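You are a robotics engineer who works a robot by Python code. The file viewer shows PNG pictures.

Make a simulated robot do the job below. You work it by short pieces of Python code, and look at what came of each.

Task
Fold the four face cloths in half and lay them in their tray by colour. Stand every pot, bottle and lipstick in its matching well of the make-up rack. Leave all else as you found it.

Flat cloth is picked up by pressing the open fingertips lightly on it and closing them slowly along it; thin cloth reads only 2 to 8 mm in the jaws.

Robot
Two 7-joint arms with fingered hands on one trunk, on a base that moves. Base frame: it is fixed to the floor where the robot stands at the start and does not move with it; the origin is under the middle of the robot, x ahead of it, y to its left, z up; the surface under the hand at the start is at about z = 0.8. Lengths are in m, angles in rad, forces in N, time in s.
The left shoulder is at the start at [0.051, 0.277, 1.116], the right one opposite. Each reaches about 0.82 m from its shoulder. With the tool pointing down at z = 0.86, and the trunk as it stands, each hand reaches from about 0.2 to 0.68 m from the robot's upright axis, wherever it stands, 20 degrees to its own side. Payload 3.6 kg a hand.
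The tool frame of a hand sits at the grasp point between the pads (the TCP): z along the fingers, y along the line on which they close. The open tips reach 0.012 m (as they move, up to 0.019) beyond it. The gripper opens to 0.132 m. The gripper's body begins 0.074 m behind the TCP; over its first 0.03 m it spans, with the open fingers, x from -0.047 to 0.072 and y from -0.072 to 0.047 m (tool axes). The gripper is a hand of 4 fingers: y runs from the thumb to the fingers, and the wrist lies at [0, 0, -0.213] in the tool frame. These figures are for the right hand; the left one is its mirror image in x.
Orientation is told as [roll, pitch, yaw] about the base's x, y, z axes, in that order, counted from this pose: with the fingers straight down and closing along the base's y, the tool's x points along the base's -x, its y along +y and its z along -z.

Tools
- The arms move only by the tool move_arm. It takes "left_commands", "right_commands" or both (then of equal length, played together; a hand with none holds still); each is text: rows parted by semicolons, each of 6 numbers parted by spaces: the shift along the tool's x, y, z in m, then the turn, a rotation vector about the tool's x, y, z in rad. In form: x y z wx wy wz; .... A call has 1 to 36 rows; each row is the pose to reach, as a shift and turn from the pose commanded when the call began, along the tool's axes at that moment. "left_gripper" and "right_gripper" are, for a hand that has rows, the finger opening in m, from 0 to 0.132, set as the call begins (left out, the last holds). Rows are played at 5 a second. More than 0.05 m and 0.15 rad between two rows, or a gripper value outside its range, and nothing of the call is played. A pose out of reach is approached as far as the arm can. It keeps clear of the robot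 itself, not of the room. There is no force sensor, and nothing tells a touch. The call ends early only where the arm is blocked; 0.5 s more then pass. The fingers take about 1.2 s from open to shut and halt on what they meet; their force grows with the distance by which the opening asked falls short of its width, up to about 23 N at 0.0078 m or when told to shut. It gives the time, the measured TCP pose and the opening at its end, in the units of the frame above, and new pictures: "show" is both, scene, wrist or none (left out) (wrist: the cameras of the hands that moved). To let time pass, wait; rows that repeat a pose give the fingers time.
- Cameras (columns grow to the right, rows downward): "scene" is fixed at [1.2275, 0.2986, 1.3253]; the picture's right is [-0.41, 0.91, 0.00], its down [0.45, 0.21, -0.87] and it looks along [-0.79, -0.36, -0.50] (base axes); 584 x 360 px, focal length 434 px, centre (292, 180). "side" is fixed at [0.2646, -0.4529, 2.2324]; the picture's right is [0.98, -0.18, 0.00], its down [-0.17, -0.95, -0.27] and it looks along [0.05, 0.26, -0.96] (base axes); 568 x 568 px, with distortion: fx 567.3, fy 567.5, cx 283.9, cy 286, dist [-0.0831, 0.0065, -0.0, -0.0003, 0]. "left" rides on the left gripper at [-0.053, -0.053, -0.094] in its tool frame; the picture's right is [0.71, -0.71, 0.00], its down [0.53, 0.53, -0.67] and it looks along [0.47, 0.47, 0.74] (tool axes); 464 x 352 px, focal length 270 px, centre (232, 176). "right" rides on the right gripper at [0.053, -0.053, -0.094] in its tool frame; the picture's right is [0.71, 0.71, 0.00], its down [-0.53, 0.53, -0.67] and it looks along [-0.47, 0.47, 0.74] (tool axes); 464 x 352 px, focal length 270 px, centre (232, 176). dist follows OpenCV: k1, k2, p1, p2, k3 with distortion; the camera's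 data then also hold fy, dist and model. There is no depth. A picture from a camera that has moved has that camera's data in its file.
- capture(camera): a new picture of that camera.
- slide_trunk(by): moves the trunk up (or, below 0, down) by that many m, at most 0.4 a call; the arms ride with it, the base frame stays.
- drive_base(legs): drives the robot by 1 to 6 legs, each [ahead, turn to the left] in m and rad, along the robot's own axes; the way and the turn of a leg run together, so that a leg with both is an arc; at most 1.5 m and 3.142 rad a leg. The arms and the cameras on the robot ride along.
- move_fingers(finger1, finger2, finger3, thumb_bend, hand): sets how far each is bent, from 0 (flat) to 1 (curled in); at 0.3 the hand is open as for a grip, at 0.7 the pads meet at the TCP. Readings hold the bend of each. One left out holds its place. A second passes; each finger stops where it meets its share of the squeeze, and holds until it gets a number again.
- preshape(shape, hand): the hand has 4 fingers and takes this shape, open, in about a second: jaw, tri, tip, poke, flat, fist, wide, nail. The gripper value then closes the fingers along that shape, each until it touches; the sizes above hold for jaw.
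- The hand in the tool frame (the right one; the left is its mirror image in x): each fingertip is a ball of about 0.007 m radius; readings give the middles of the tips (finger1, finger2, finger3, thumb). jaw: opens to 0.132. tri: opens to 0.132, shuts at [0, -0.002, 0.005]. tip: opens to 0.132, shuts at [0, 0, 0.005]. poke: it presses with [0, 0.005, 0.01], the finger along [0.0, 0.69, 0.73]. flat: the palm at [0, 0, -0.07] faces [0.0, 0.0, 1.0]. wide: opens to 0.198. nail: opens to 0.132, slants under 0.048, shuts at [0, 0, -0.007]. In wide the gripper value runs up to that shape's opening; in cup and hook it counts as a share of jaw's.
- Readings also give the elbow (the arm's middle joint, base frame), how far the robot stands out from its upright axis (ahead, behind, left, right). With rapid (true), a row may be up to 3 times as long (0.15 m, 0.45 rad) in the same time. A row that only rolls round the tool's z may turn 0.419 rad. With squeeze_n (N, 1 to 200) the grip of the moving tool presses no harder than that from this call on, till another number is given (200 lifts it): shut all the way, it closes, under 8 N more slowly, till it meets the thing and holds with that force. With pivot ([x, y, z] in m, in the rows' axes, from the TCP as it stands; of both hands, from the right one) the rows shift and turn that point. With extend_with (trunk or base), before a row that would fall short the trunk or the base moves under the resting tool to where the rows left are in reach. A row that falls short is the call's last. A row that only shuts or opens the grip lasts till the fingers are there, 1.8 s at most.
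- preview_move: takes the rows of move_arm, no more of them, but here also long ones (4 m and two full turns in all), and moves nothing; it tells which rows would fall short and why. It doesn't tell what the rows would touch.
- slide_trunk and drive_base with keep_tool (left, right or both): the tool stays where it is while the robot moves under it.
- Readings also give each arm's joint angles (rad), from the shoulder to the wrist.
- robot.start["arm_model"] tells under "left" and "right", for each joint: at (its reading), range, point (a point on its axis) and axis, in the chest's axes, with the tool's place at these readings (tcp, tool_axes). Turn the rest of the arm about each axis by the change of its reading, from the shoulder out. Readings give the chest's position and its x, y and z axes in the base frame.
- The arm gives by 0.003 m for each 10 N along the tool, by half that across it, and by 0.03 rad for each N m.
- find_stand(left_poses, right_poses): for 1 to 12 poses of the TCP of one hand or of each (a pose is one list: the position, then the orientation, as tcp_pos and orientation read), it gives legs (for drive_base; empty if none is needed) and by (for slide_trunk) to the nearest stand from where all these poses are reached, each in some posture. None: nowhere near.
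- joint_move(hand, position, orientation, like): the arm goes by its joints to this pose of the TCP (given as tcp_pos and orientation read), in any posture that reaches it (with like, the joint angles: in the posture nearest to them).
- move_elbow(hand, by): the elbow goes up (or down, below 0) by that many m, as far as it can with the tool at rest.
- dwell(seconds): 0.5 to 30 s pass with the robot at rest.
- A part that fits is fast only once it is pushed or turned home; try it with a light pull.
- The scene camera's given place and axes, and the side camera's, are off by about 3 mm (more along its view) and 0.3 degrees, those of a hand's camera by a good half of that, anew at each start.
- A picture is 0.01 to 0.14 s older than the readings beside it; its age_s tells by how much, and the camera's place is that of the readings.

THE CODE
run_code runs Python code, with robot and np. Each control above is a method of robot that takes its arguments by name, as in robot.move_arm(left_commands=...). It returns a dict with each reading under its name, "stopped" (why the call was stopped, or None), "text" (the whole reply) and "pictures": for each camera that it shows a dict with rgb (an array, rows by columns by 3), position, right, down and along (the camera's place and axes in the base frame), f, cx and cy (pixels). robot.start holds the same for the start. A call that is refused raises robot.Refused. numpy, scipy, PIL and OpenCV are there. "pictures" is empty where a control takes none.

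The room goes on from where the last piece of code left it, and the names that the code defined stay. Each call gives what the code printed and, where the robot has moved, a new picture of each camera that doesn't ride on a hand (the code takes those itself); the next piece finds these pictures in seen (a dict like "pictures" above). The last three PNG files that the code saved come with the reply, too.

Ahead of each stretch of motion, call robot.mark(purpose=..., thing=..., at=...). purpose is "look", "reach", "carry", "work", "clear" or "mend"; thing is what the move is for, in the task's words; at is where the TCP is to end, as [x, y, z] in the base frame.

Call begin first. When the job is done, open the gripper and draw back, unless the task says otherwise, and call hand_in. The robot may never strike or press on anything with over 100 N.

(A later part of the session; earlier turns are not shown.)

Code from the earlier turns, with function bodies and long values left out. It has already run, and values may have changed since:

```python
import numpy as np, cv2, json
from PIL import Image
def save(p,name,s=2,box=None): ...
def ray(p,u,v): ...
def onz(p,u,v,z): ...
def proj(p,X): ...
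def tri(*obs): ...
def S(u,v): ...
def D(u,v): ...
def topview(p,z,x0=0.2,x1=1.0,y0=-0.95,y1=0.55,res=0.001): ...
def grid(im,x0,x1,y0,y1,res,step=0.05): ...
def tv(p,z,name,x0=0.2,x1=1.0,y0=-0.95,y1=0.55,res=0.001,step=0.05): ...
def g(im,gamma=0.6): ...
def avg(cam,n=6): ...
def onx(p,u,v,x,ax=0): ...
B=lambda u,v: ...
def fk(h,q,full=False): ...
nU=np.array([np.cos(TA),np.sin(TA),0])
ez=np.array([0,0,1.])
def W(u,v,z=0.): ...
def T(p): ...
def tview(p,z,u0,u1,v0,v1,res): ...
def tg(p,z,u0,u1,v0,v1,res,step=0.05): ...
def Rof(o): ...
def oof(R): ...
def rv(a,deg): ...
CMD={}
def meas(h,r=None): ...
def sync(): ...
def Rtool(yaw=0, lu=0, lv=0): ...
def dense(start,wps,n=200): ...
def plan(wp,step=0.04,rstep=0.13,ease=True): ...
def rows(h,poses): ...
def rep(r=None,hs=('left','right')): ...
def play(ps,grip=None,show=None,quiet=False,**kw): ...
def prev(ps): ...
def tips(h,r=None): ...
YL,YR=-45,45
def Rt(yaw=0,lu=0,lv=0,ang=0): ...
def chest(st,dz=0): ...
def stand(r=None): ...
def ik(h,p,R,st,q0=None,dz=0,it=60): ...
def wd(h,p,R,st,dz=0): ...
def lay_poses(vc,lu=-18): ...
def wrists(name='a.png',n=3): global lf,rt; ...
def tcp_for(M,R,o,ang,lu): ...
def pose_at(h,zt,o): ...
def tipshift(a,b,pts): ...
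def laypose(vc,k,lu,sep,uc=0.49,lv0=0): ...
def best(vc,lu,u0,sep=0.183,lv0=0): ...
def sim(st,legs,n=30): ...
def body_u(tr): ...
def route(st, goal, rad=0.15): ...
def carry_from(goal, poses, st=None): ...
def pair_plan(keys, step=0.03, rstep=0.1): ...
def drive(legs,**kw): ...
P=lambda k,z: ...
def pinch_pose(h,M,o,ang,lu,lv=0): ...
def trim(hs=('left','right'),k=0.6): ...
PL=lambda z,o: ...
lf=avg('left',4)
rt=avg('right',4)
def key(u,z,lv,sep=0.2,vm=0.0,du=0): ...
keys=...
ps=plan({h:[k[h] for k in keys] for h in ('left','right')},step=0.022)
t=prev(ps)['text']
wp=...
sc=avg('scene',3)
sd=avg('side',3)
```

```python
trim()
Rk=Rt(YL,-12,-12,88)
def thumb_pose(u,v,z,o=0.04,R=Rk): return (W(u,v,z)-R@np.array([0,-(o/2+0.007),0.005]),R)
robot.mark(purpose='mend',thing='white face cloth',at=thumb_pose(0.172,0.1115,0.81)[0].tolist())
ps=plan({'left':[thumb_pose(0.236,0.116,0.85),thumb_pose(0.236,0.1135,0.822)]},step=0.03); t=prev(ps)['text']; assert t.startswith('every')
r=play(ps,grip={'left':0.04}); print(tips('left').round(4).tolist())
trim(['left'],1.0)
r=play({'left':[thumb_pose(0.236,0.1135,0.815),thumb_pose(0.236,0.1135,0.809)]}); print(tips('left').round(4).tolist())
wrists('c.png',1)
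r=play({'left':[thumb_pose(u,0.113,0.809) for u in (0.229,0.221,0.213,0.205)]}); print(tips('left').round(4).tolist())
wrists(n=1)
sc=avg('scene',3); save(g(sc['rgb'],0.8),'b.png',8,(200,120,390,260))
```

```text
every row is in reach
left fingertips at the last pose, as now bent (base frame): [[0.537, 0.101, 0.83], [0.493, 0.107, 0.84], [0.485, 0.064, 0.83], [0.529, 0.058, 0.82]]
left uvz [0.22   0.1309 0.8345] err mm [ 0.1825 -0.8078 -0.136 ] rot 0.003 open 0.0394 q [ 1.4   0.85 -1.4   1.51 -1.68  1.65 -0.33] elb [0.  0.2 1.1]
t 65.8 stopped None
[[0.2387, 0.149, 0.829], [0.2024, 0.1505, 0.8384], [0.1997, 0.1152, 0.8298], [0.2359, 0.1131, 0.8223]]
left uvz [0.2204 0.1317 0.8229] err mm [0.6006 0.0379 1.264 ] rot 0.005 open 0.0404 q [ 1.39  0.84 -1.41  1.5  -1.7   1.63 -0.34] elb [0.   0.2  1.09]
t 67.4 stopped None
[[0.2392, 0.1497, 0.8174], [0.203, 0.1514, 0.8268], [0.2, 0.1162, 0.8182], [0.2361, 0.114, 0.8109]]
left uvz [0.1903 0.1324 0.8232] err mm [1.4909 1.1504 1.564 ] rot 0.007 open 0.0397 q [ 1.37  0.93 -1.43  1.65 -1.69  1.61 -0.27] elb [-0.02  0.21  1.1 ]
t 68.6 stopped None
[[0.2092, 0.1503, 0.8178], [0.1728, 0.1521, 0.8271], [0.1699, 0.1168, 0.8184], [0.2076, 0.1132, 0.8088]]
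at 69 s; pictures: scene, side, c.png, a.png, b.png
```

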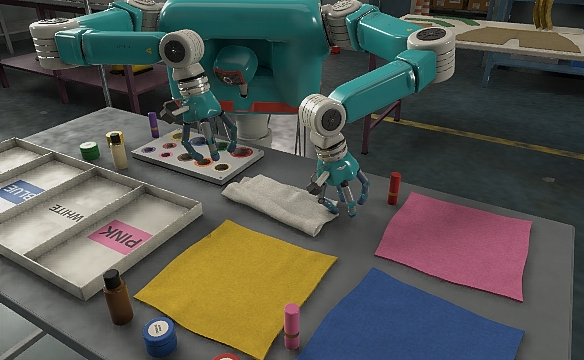

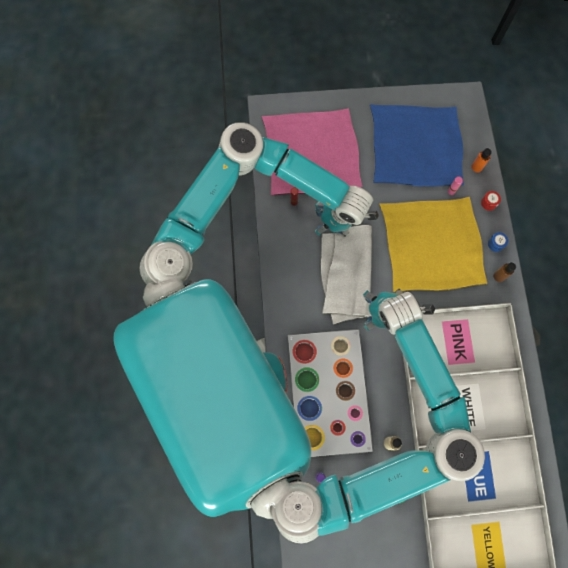

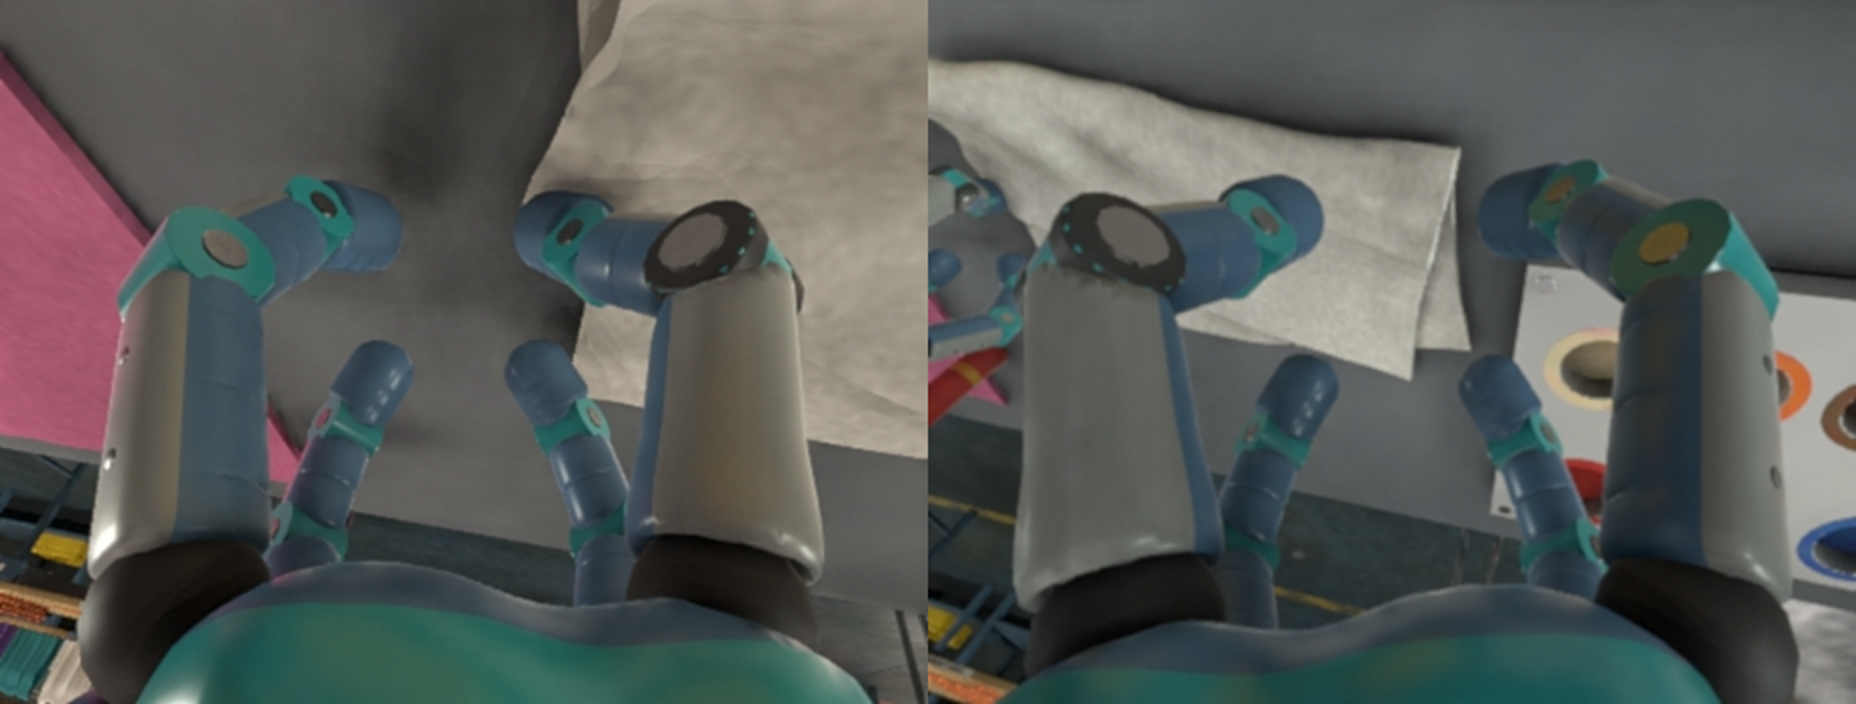

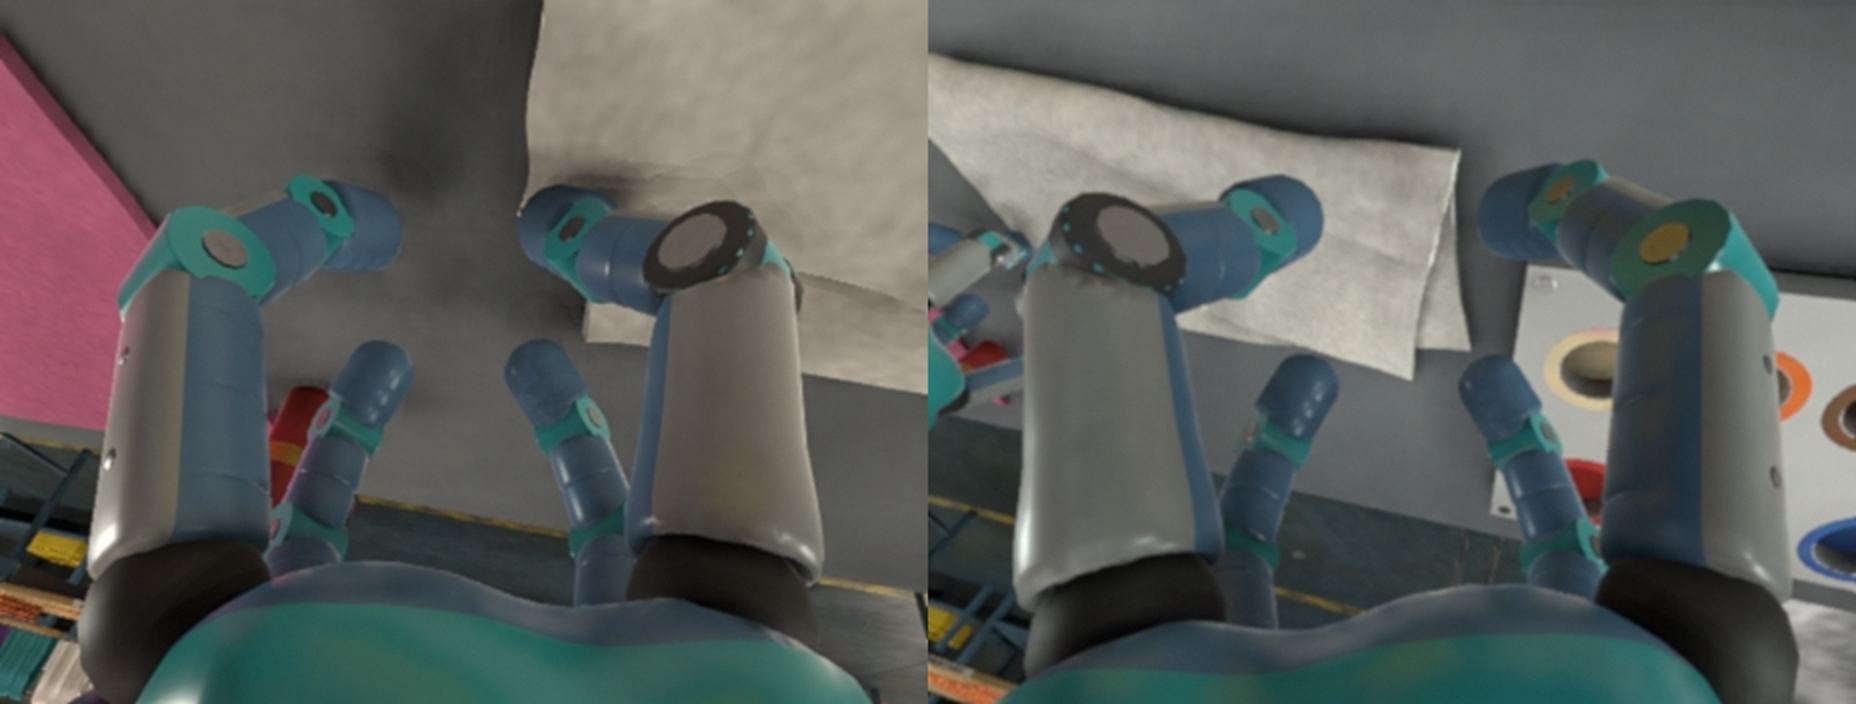

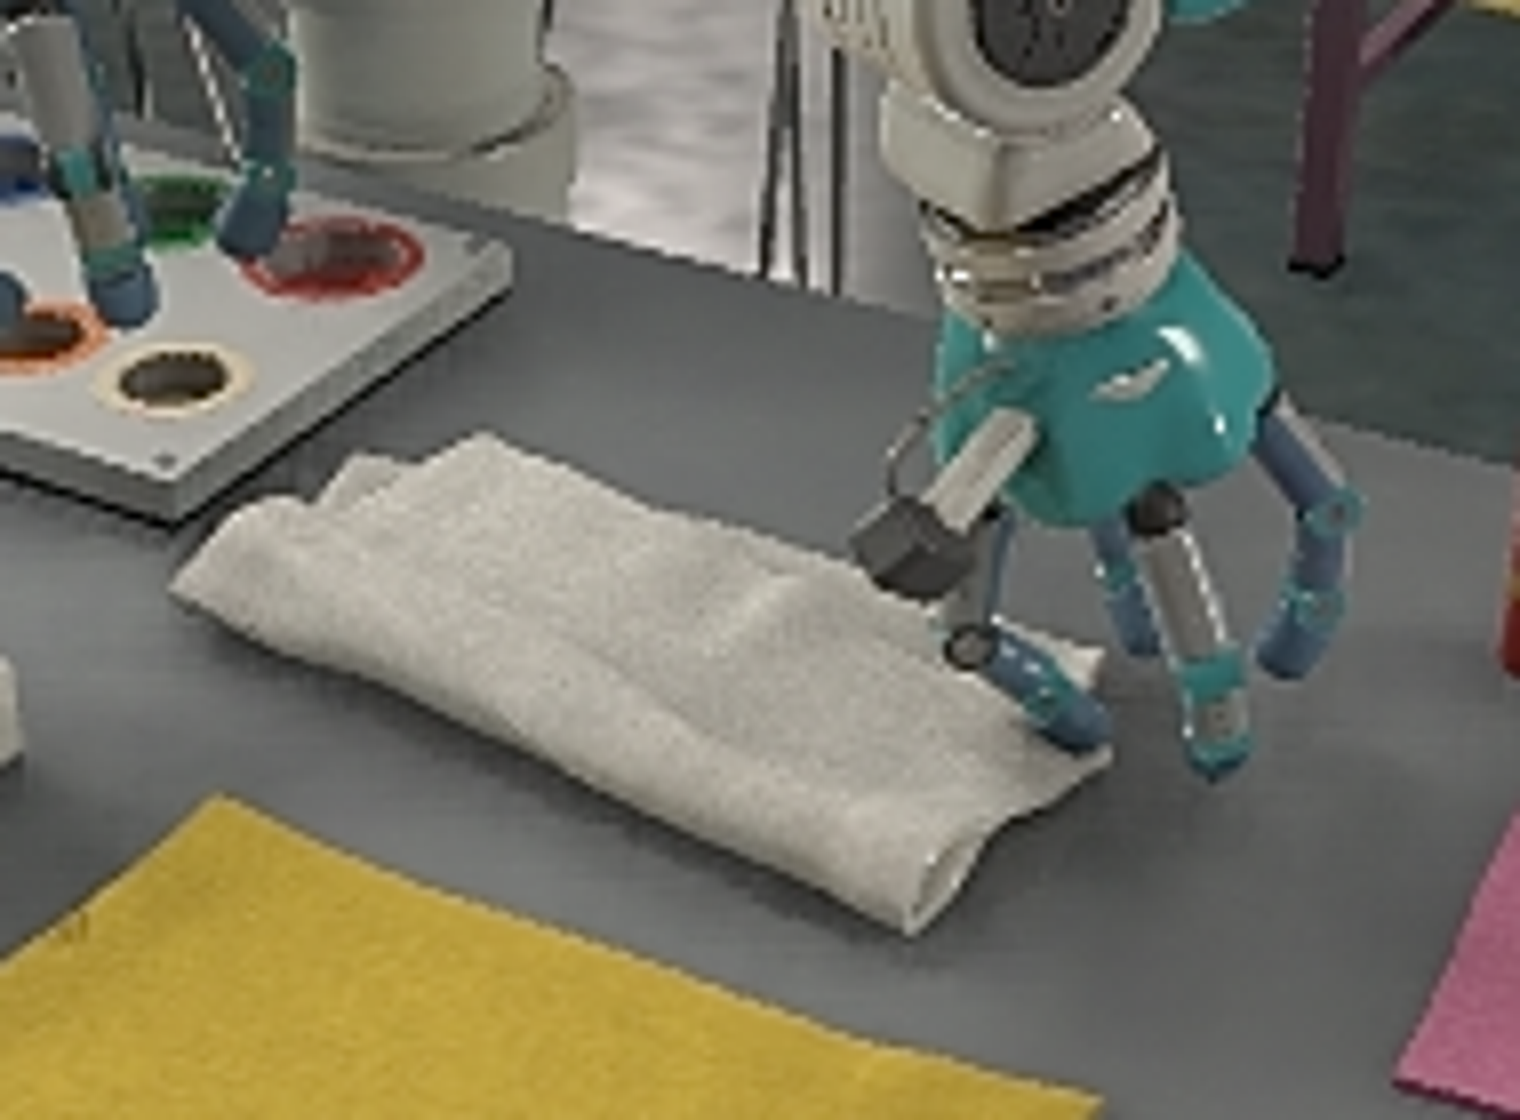

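```python
r=play({'left':[thumb_pose(u,v,0.809) for u,v in ((0.197,0.113),(0.188,0.1125),(0.179,0.112),(0.170,0.1115))]}); print(tips('left').round(4).tolist())
r=play(plan({'left':[thumb_pose(0.172,0.1115,0.835),(W(0.25,0.13,0.91),Rt(YL,-12,0,85))]},step=0.03))
wrists(n=2)
sc=avg('scene',3); save(g(sc['rgb'],0.8),'b.png',8,(200,120,390,260))
sd=avg('side',3); Image.fromarray(np.concatenate([tg(p,0.808,0.05,0.40,-0.2,0.2,0.0005) for p in (sd,sc)],1)).save('c.png')
```

```text
left uvz [0.153  0.13   0.8226] err mm [-0.7538  0.2394  0.964 ] rot 0.004 open 0.0412 q [ 1.34  1.02 -1.43  1.81 -1.7   1.6  -0.2 ] elb [-0.05  0.22  1.1 ]
t 70.0 stopped None
[[0.1719, 0.1479, 0.8171], [0.1356, 0.1496, 0.8266], [0.1326, 0.1144, 0.8179], [0.1685, 0.1131, 0.8104]]
left uvz [0.2523 0.1303 0.9103] err mm [2.2944 0.311  0.3   ] rot 0.004 open 0.0412 q [ 1.49  0.94 -1.31  1.61 -1.69  1.6  -0.34] elb [-0.02  0.2   1.14]
t 71.6 stopped None
at 72 s; pictures: scene, side, a.png, b.png, c.png
```

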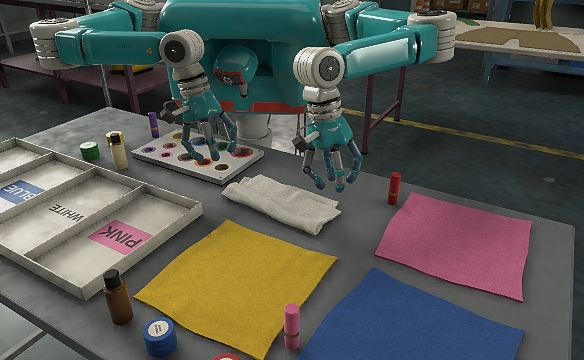

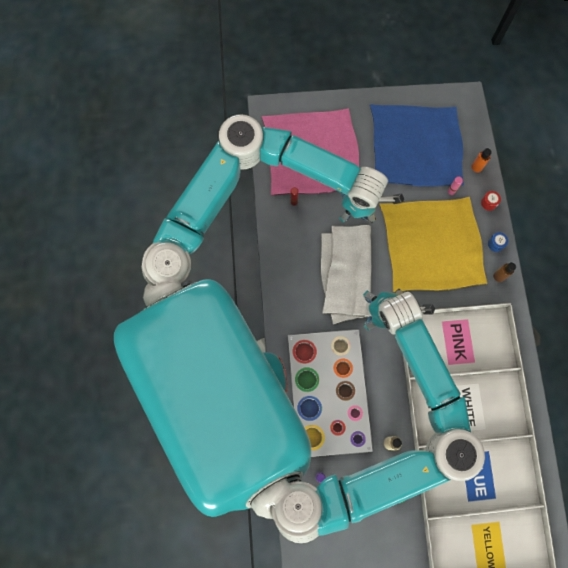

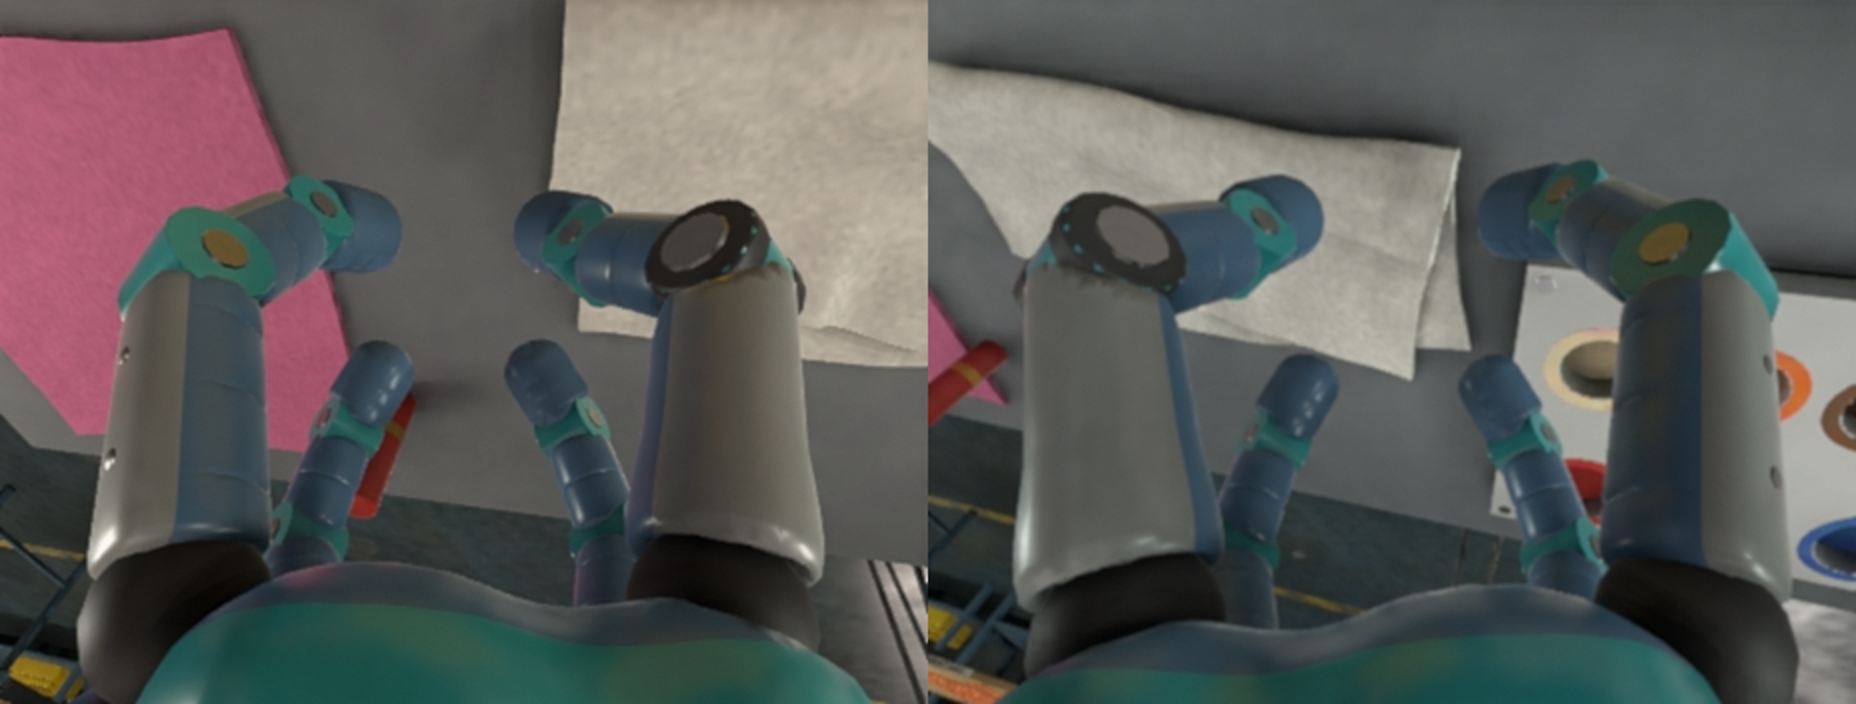

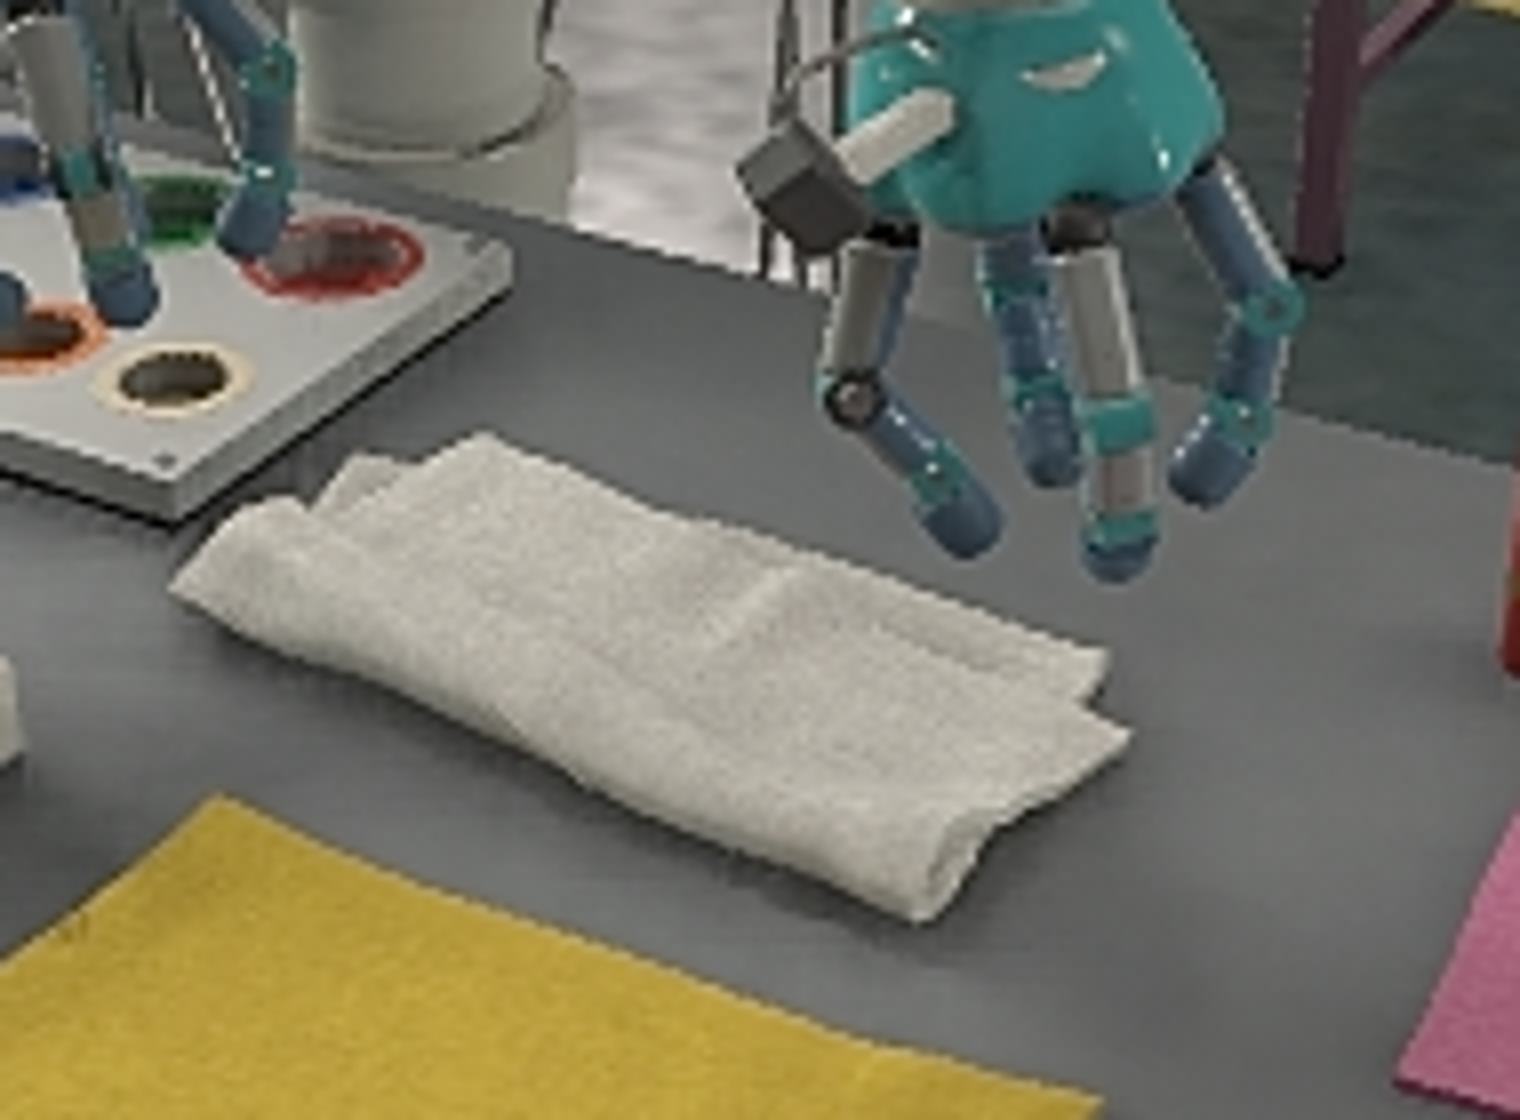

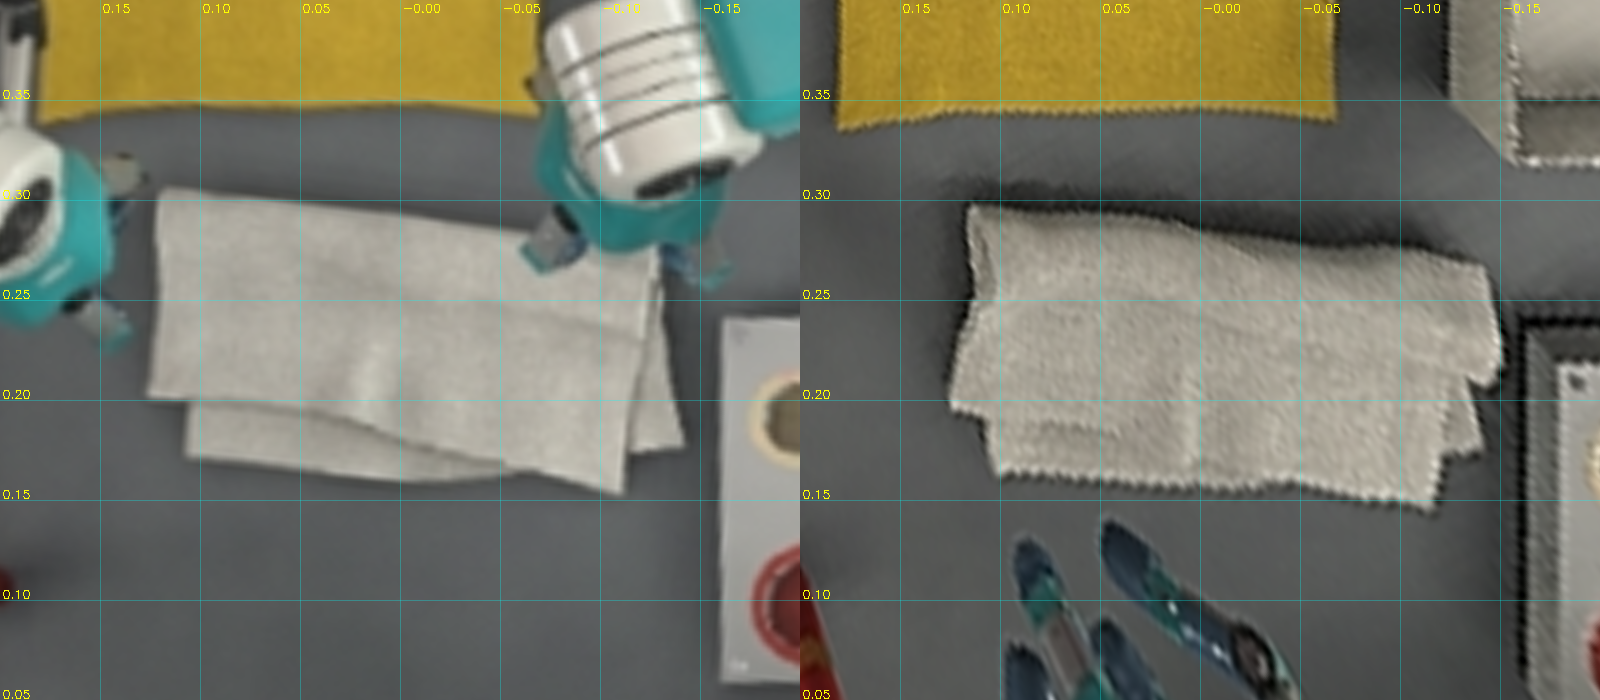

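```python
trim()
ps=plan({'left':[thumb_pose(0.209,0.119,0.85),thumb_pose(0.209,0.118,0.820)]},step=0.03)
r=play(ps); print(tips('left').round(4).tolist())
trim(['left'],0.7)
r=play({'left':[thumb_pose(0.209,0.118,0.814),thumb_pose(0.209,0.118,0.8087),thumb_pose(0.209,0.118,0.8087)]+[thumb_pose(u,0.1185,0.8087) for u in (0.204,0.198,0.192,0.186,0.180,0.174)]}); print(tips('left').round(4).tolist())
wrists(n=1)
sc=avg('scene',3); save(g(sc['rgb'],0.8),'b.png',8,(200,120,390,260))
```

```text
left uvz [0.1915 0.1358 0.831 ] err mm [-1.2448 -0.407  -1.636 ] rot 0.002 open 0.0412 q [ 1.37  0.94 -1.4   1.64 -1.68  1.63 -0.29] elb [-0.03  0.21  1.1 ]
t 73.5 stopped None
[[0.2103, 0.1538, 0.8255], [0.174, 0.1554, 0.8349], [0.1712, 0.1201, 0.8263], [0.2071, 0.1189, 0.8188]]
left uvz [0.1574 0.1373 0.823 ] err mm [-0.3643  0.6118  1.664 ] rot 0.002 open 0.0409 q [ 1.33  1.02 -1.41  1.78 -1.7   1.61 -0.24] elb [-0.05  0.23  1.1 ]
t 75.7 stopped None
[[0.1762, 0.1553, 0.8175], [0.1399, 0.157, 0.8269], [0.1371, 0.1217, 0.8183], [0.173, 0.1204, 0.8108]]
at 76 s; pictures: scene, side, a.png, b.png
```

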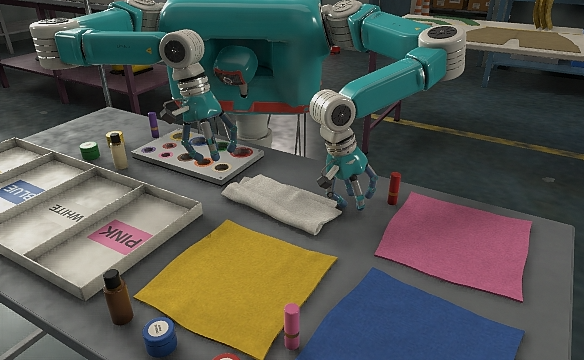

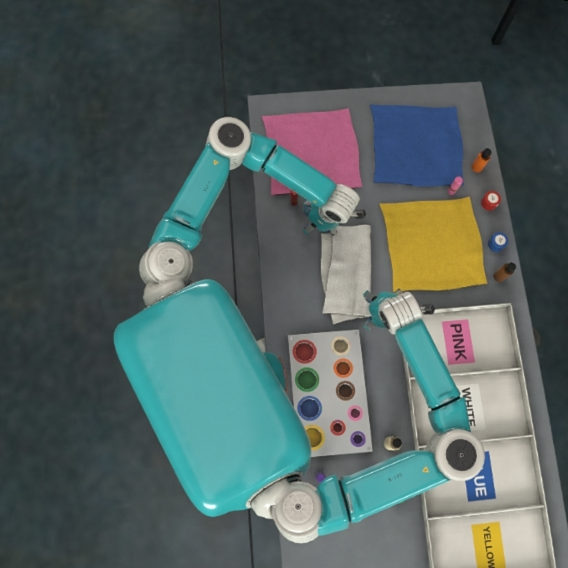

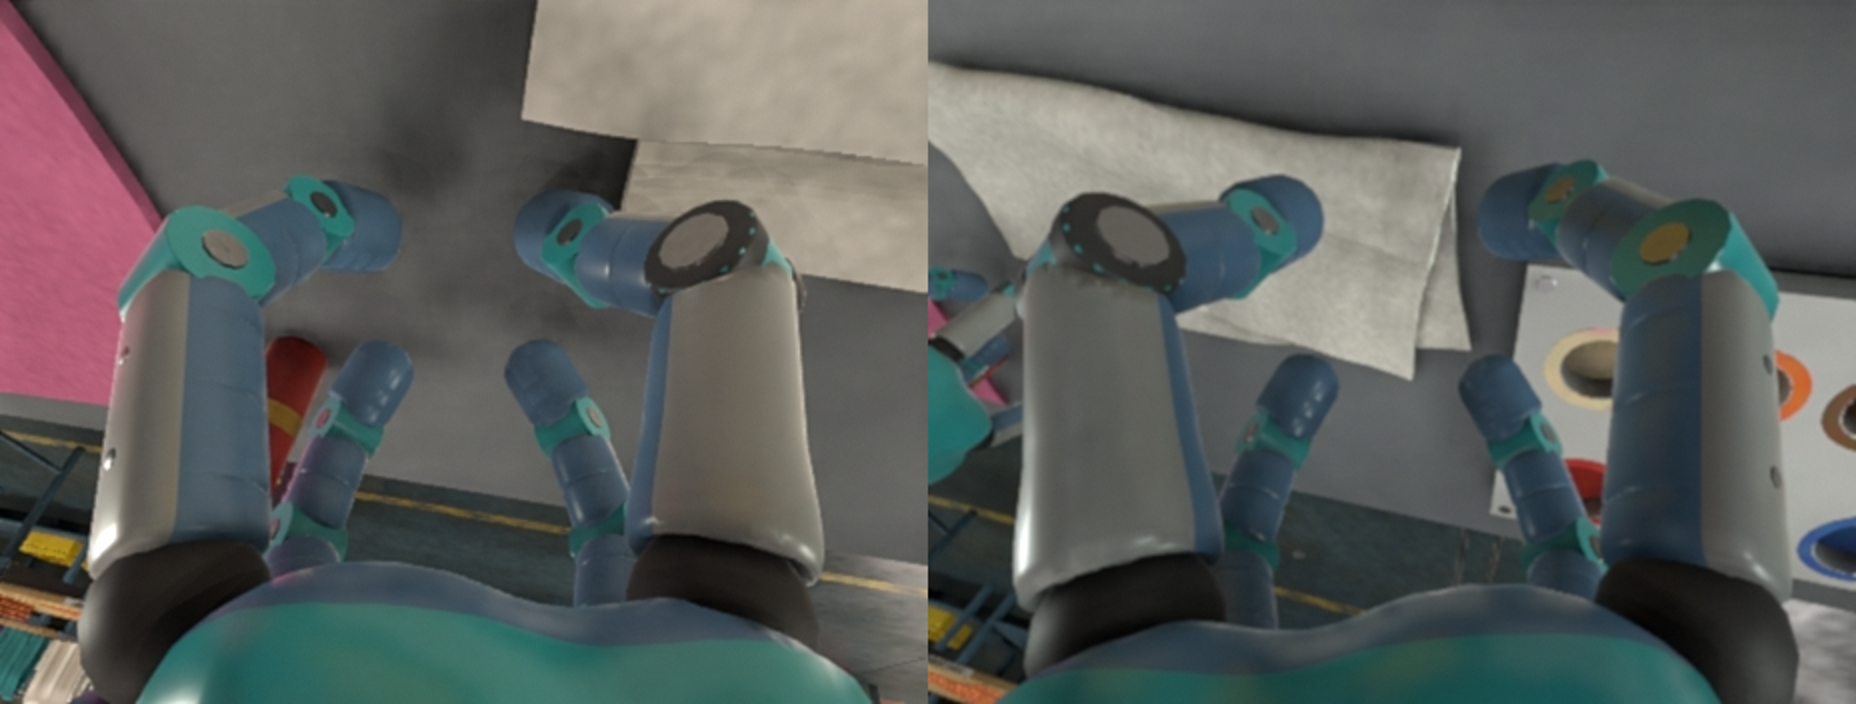

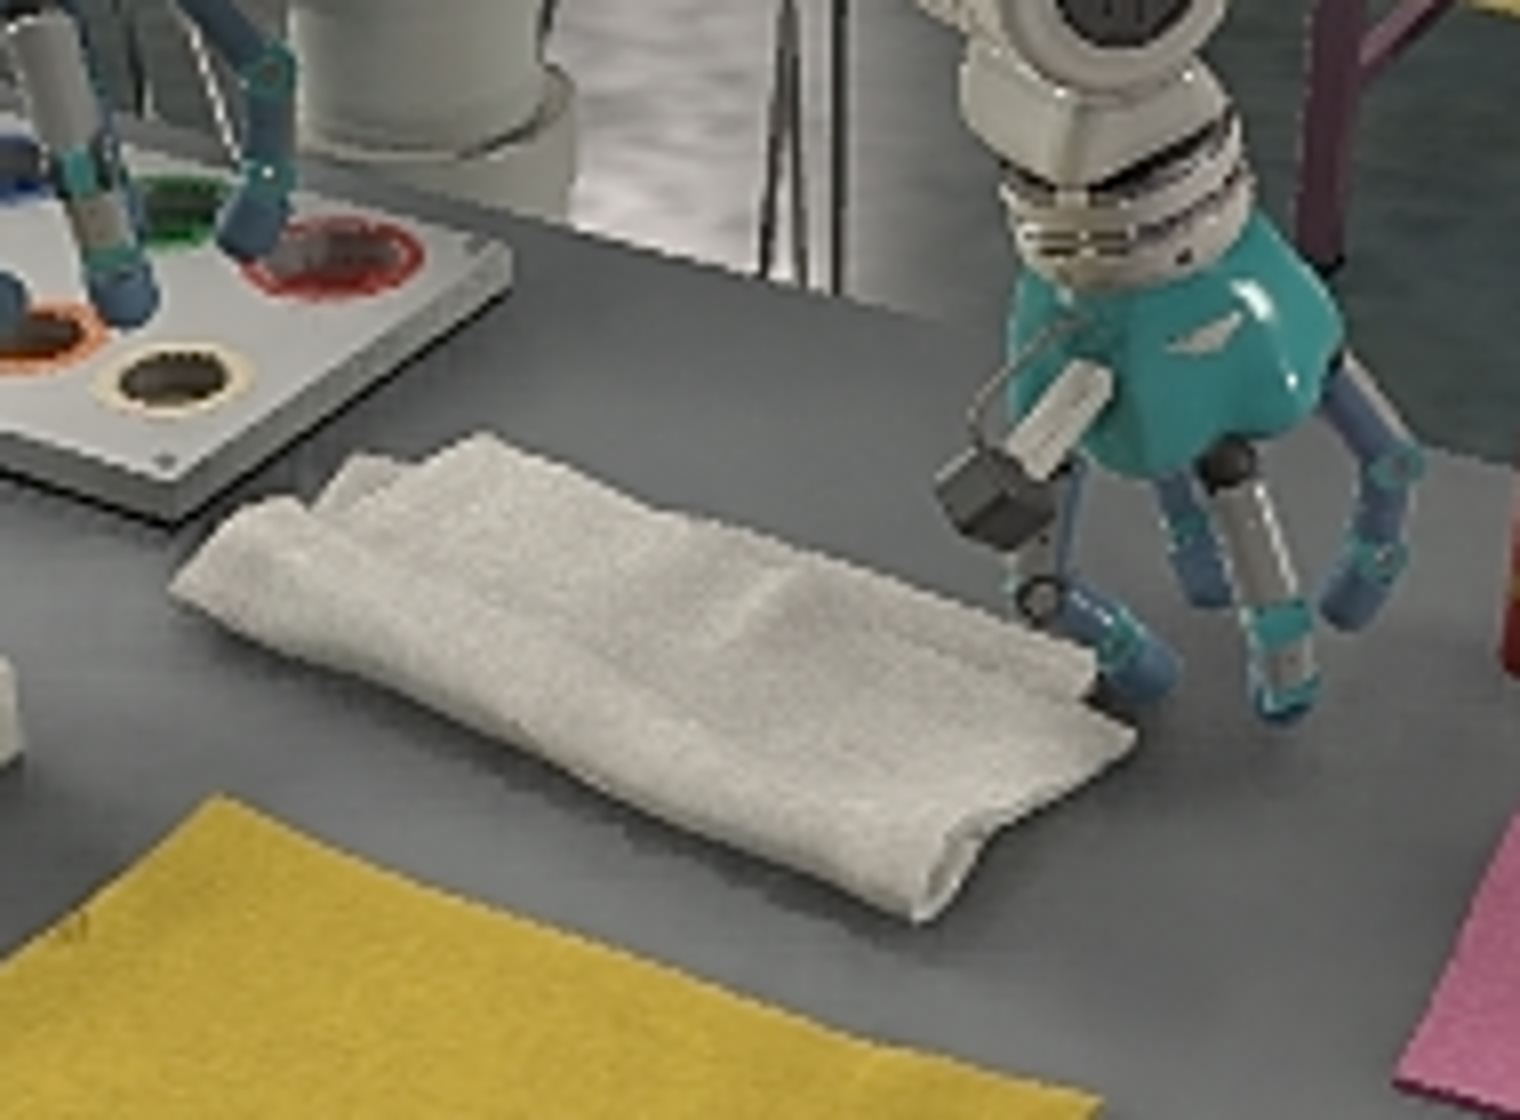

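```python
trim(['left'],0.8)
ps=plan({'left':[thumb_pose(0.19,0.121,0.826),thumb_pose(0.210,0.118,0.818)]},step=0.02)
r=play(ps,quiet=True); print(tips('left').round(4).tolist())
zz=0.8075
r=play({'left':[thumb_pose(0.210,0.118,0.812),thumb_pose(0.210,0.118,zz),thumb_pose(0.210,0.118,zz)]+[thumb_pose(u,0.118,zz) for u in (0.205,0.199,0.193,0.187,0.181,0.175)]}); print(tips('left').round(4).tolist())
wrists(n=1)
sc=avg('scene',3); save(g(sc['rgb'],0.8),'b.png',8,(200,120,390,260))
```

```text
[[0.2125, 0.1543, 0.8253], [0.1762, 0.156, 0.8347], [0.1733, 0.1207, 0.8263], [0.2097, 0.1177, 0.8187]]
left uvz [0.1611 0.1354 0.8221] err mm [ 2.3468 -0.8292  1.964 ] rot 0.013 open 0.0407 q [ 1.36  1.02 -1.44  1.78 -1.69  1.59 -0.23] elb [-0.05  0.22  1.1 ]
t 78.9 stopped None
[[0.18, 0.1534, 0.8167], [0.1436, 0.155, 0.8257], [0.1409, 0.1197, 0.8172], [0.1774, 0.1168, 0.8101]]
at 79 s; pictures: scene, side, a.png, b.png
```

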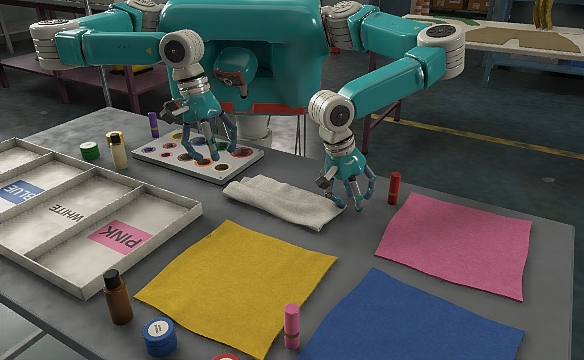

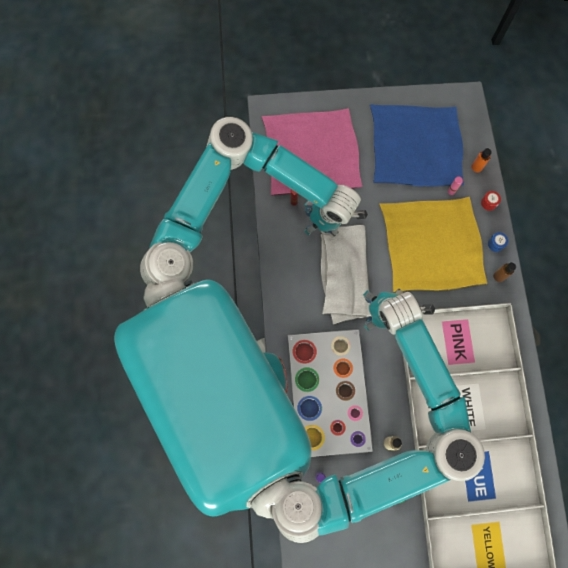

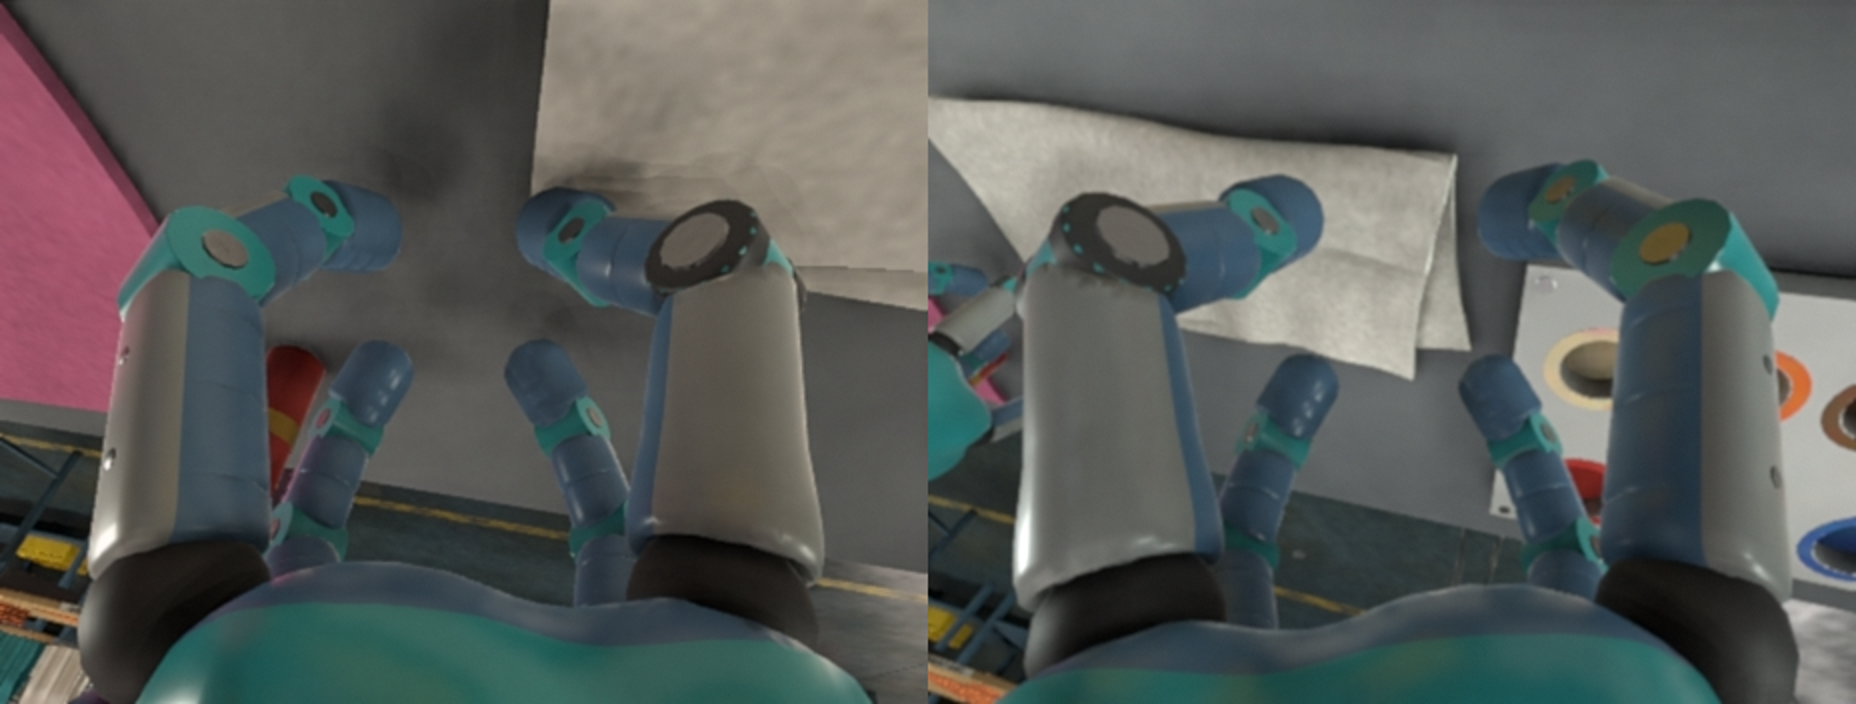

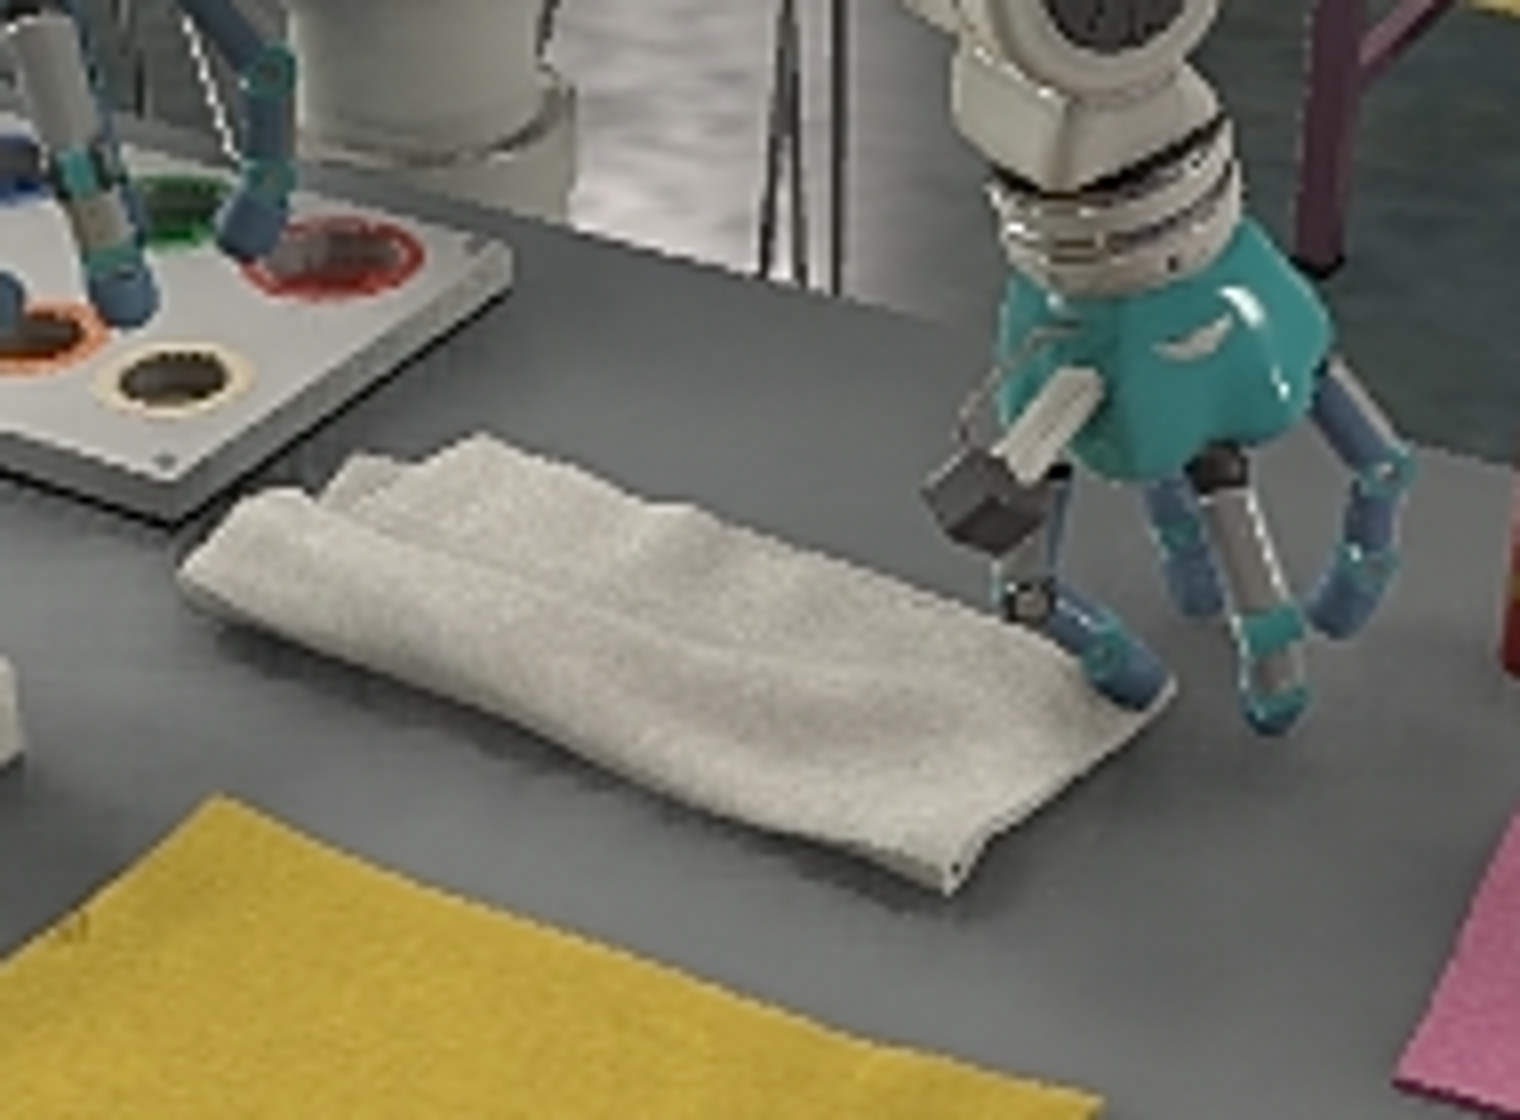

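```python
Rkr=Rt(YR,-15,-14,88)
def f1_pose(u,v,z,o=0.04,R=Rkr): return (W(u,v,z)-R@np.array([(o/2+0.007),0,0.005]),R)
trim(['right'],0.7)
wp={'left':[thumb_pose(0.177,0.118,0.835),(W(0.27,0.14,0.90),Rt(YL,-12,0,88))],'right':[f1_pose(0.2,-0.134,0.87),f1_pose(0.188,-0.134,0.822)]}
ps=plan(wp,step=0.025); t=prev(ps)['text']; assert t.startswith('every')
r=play(ps,grip={'left':0.062,'right':0.04}); print(tips('right').round(4).tolist())
trim(k=0.7)
zz=0.8072
r=play({'right':[f1_pose(0.188,-0.134,0.814),f1_pose(0.188,-0.134,zz),f1_pose(0.188,-0.134,zz)]+[f1_pose(u,v,zz) for u,v in ((0.183,-0.1335),(0.177,-0.133),(0.171,-0.1325),(0.165,-0.132),(0.160,-0.1315))]}); print(tips('right').round(4).tolist())
r=play(plan({'right':[f1_pose(0.162,-0.1315,0.835),(W(0.27,-0.10,0.89),Rt(YR,-12,0,88))]},step=0.025),grip={'right':0.04})
wrists(n=2)
sc=avg('scene',3); save(g(sc['rgb'],0.8),'b.png',8,(200,120,390,260))
sd=avg('side',3); Image.fromarray(np.concatenate([tg(p,0.808,0.05,0.40,-0.2,0.2,0.0005) for p in (sd,sc)],1)).save('c.png')
```

```text
every row is in reach
left fingertips at the last pose, as now bent (base frame): [[0.583, 0.101, 0.899], [0.546, 0.107, 0.899], [0.542, 0.07, 0.891], [0.579, 0.064, 0.891]]
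right fingertips at the last pose, as now bent (base frame): [[0.456, -0.185, 0.82], [0.412, -0.179, 0.83], [0.421, -0.136, 0.842], [0.464, -0.142, 0.831]]
left uvz [0.2708 0.14   0.9005] err mm [ 0.8238 -0.0008  0.5   ] rot 0.005 open 0.0618 q [ 1.5   0.89 -1.34  1.48 -1.69  1.58 -0.35] elb [-0.    0.2   1.13]
right uvz [ 0.1722 -0.1181  0.8353] err mm [-0.2794 -1.7761 -0.7995] rot 0.014 open 0.0396 q [ 1.39  0.39 -1.31  1.76  1.44 -1.21 -1.82] elb [ 0.33 -0.44  1.05]
t 82.1 stopped None
[[0.1875, -0.1347, 0.8223], [0.1522, -0.1335, 0.8307], [0.1549, -0.0975, 0.8405], [0.191, -0.0992, 0.8298]]
right uvz [ 0.1459 -0.1148  0.8241] err mm [ 1.4621 -0.9677  2.8005] rot 0.006 open 0.0394 q [ 1.38  0.34 -1.33  1.79  1.38 -1.19 -1.74] elb [ 0.32 -0.43  1.04]
t 84.2 stopped None
[[0.1613, -0.1327, 0.8107], [0.1258, -0.1299, 0.8193], [0.1288, -0.0942, 0.8296], [0.1649, -0.0959, 0.8188]]
right uvz [ 0.2699 -0.1002  0.8898] err mm [-0.1261 -0.1827 -0.2   ] rot 0.006 open 0.0395 q [ 1.55  0.41 -1.28  1.57  1.46 -1.36 -1.99] elb [ 0.33 -0.43  1.11]
t 86.3 stopped None
at 86 s; pictures: scene, side, a.png, b.png, c.png
```

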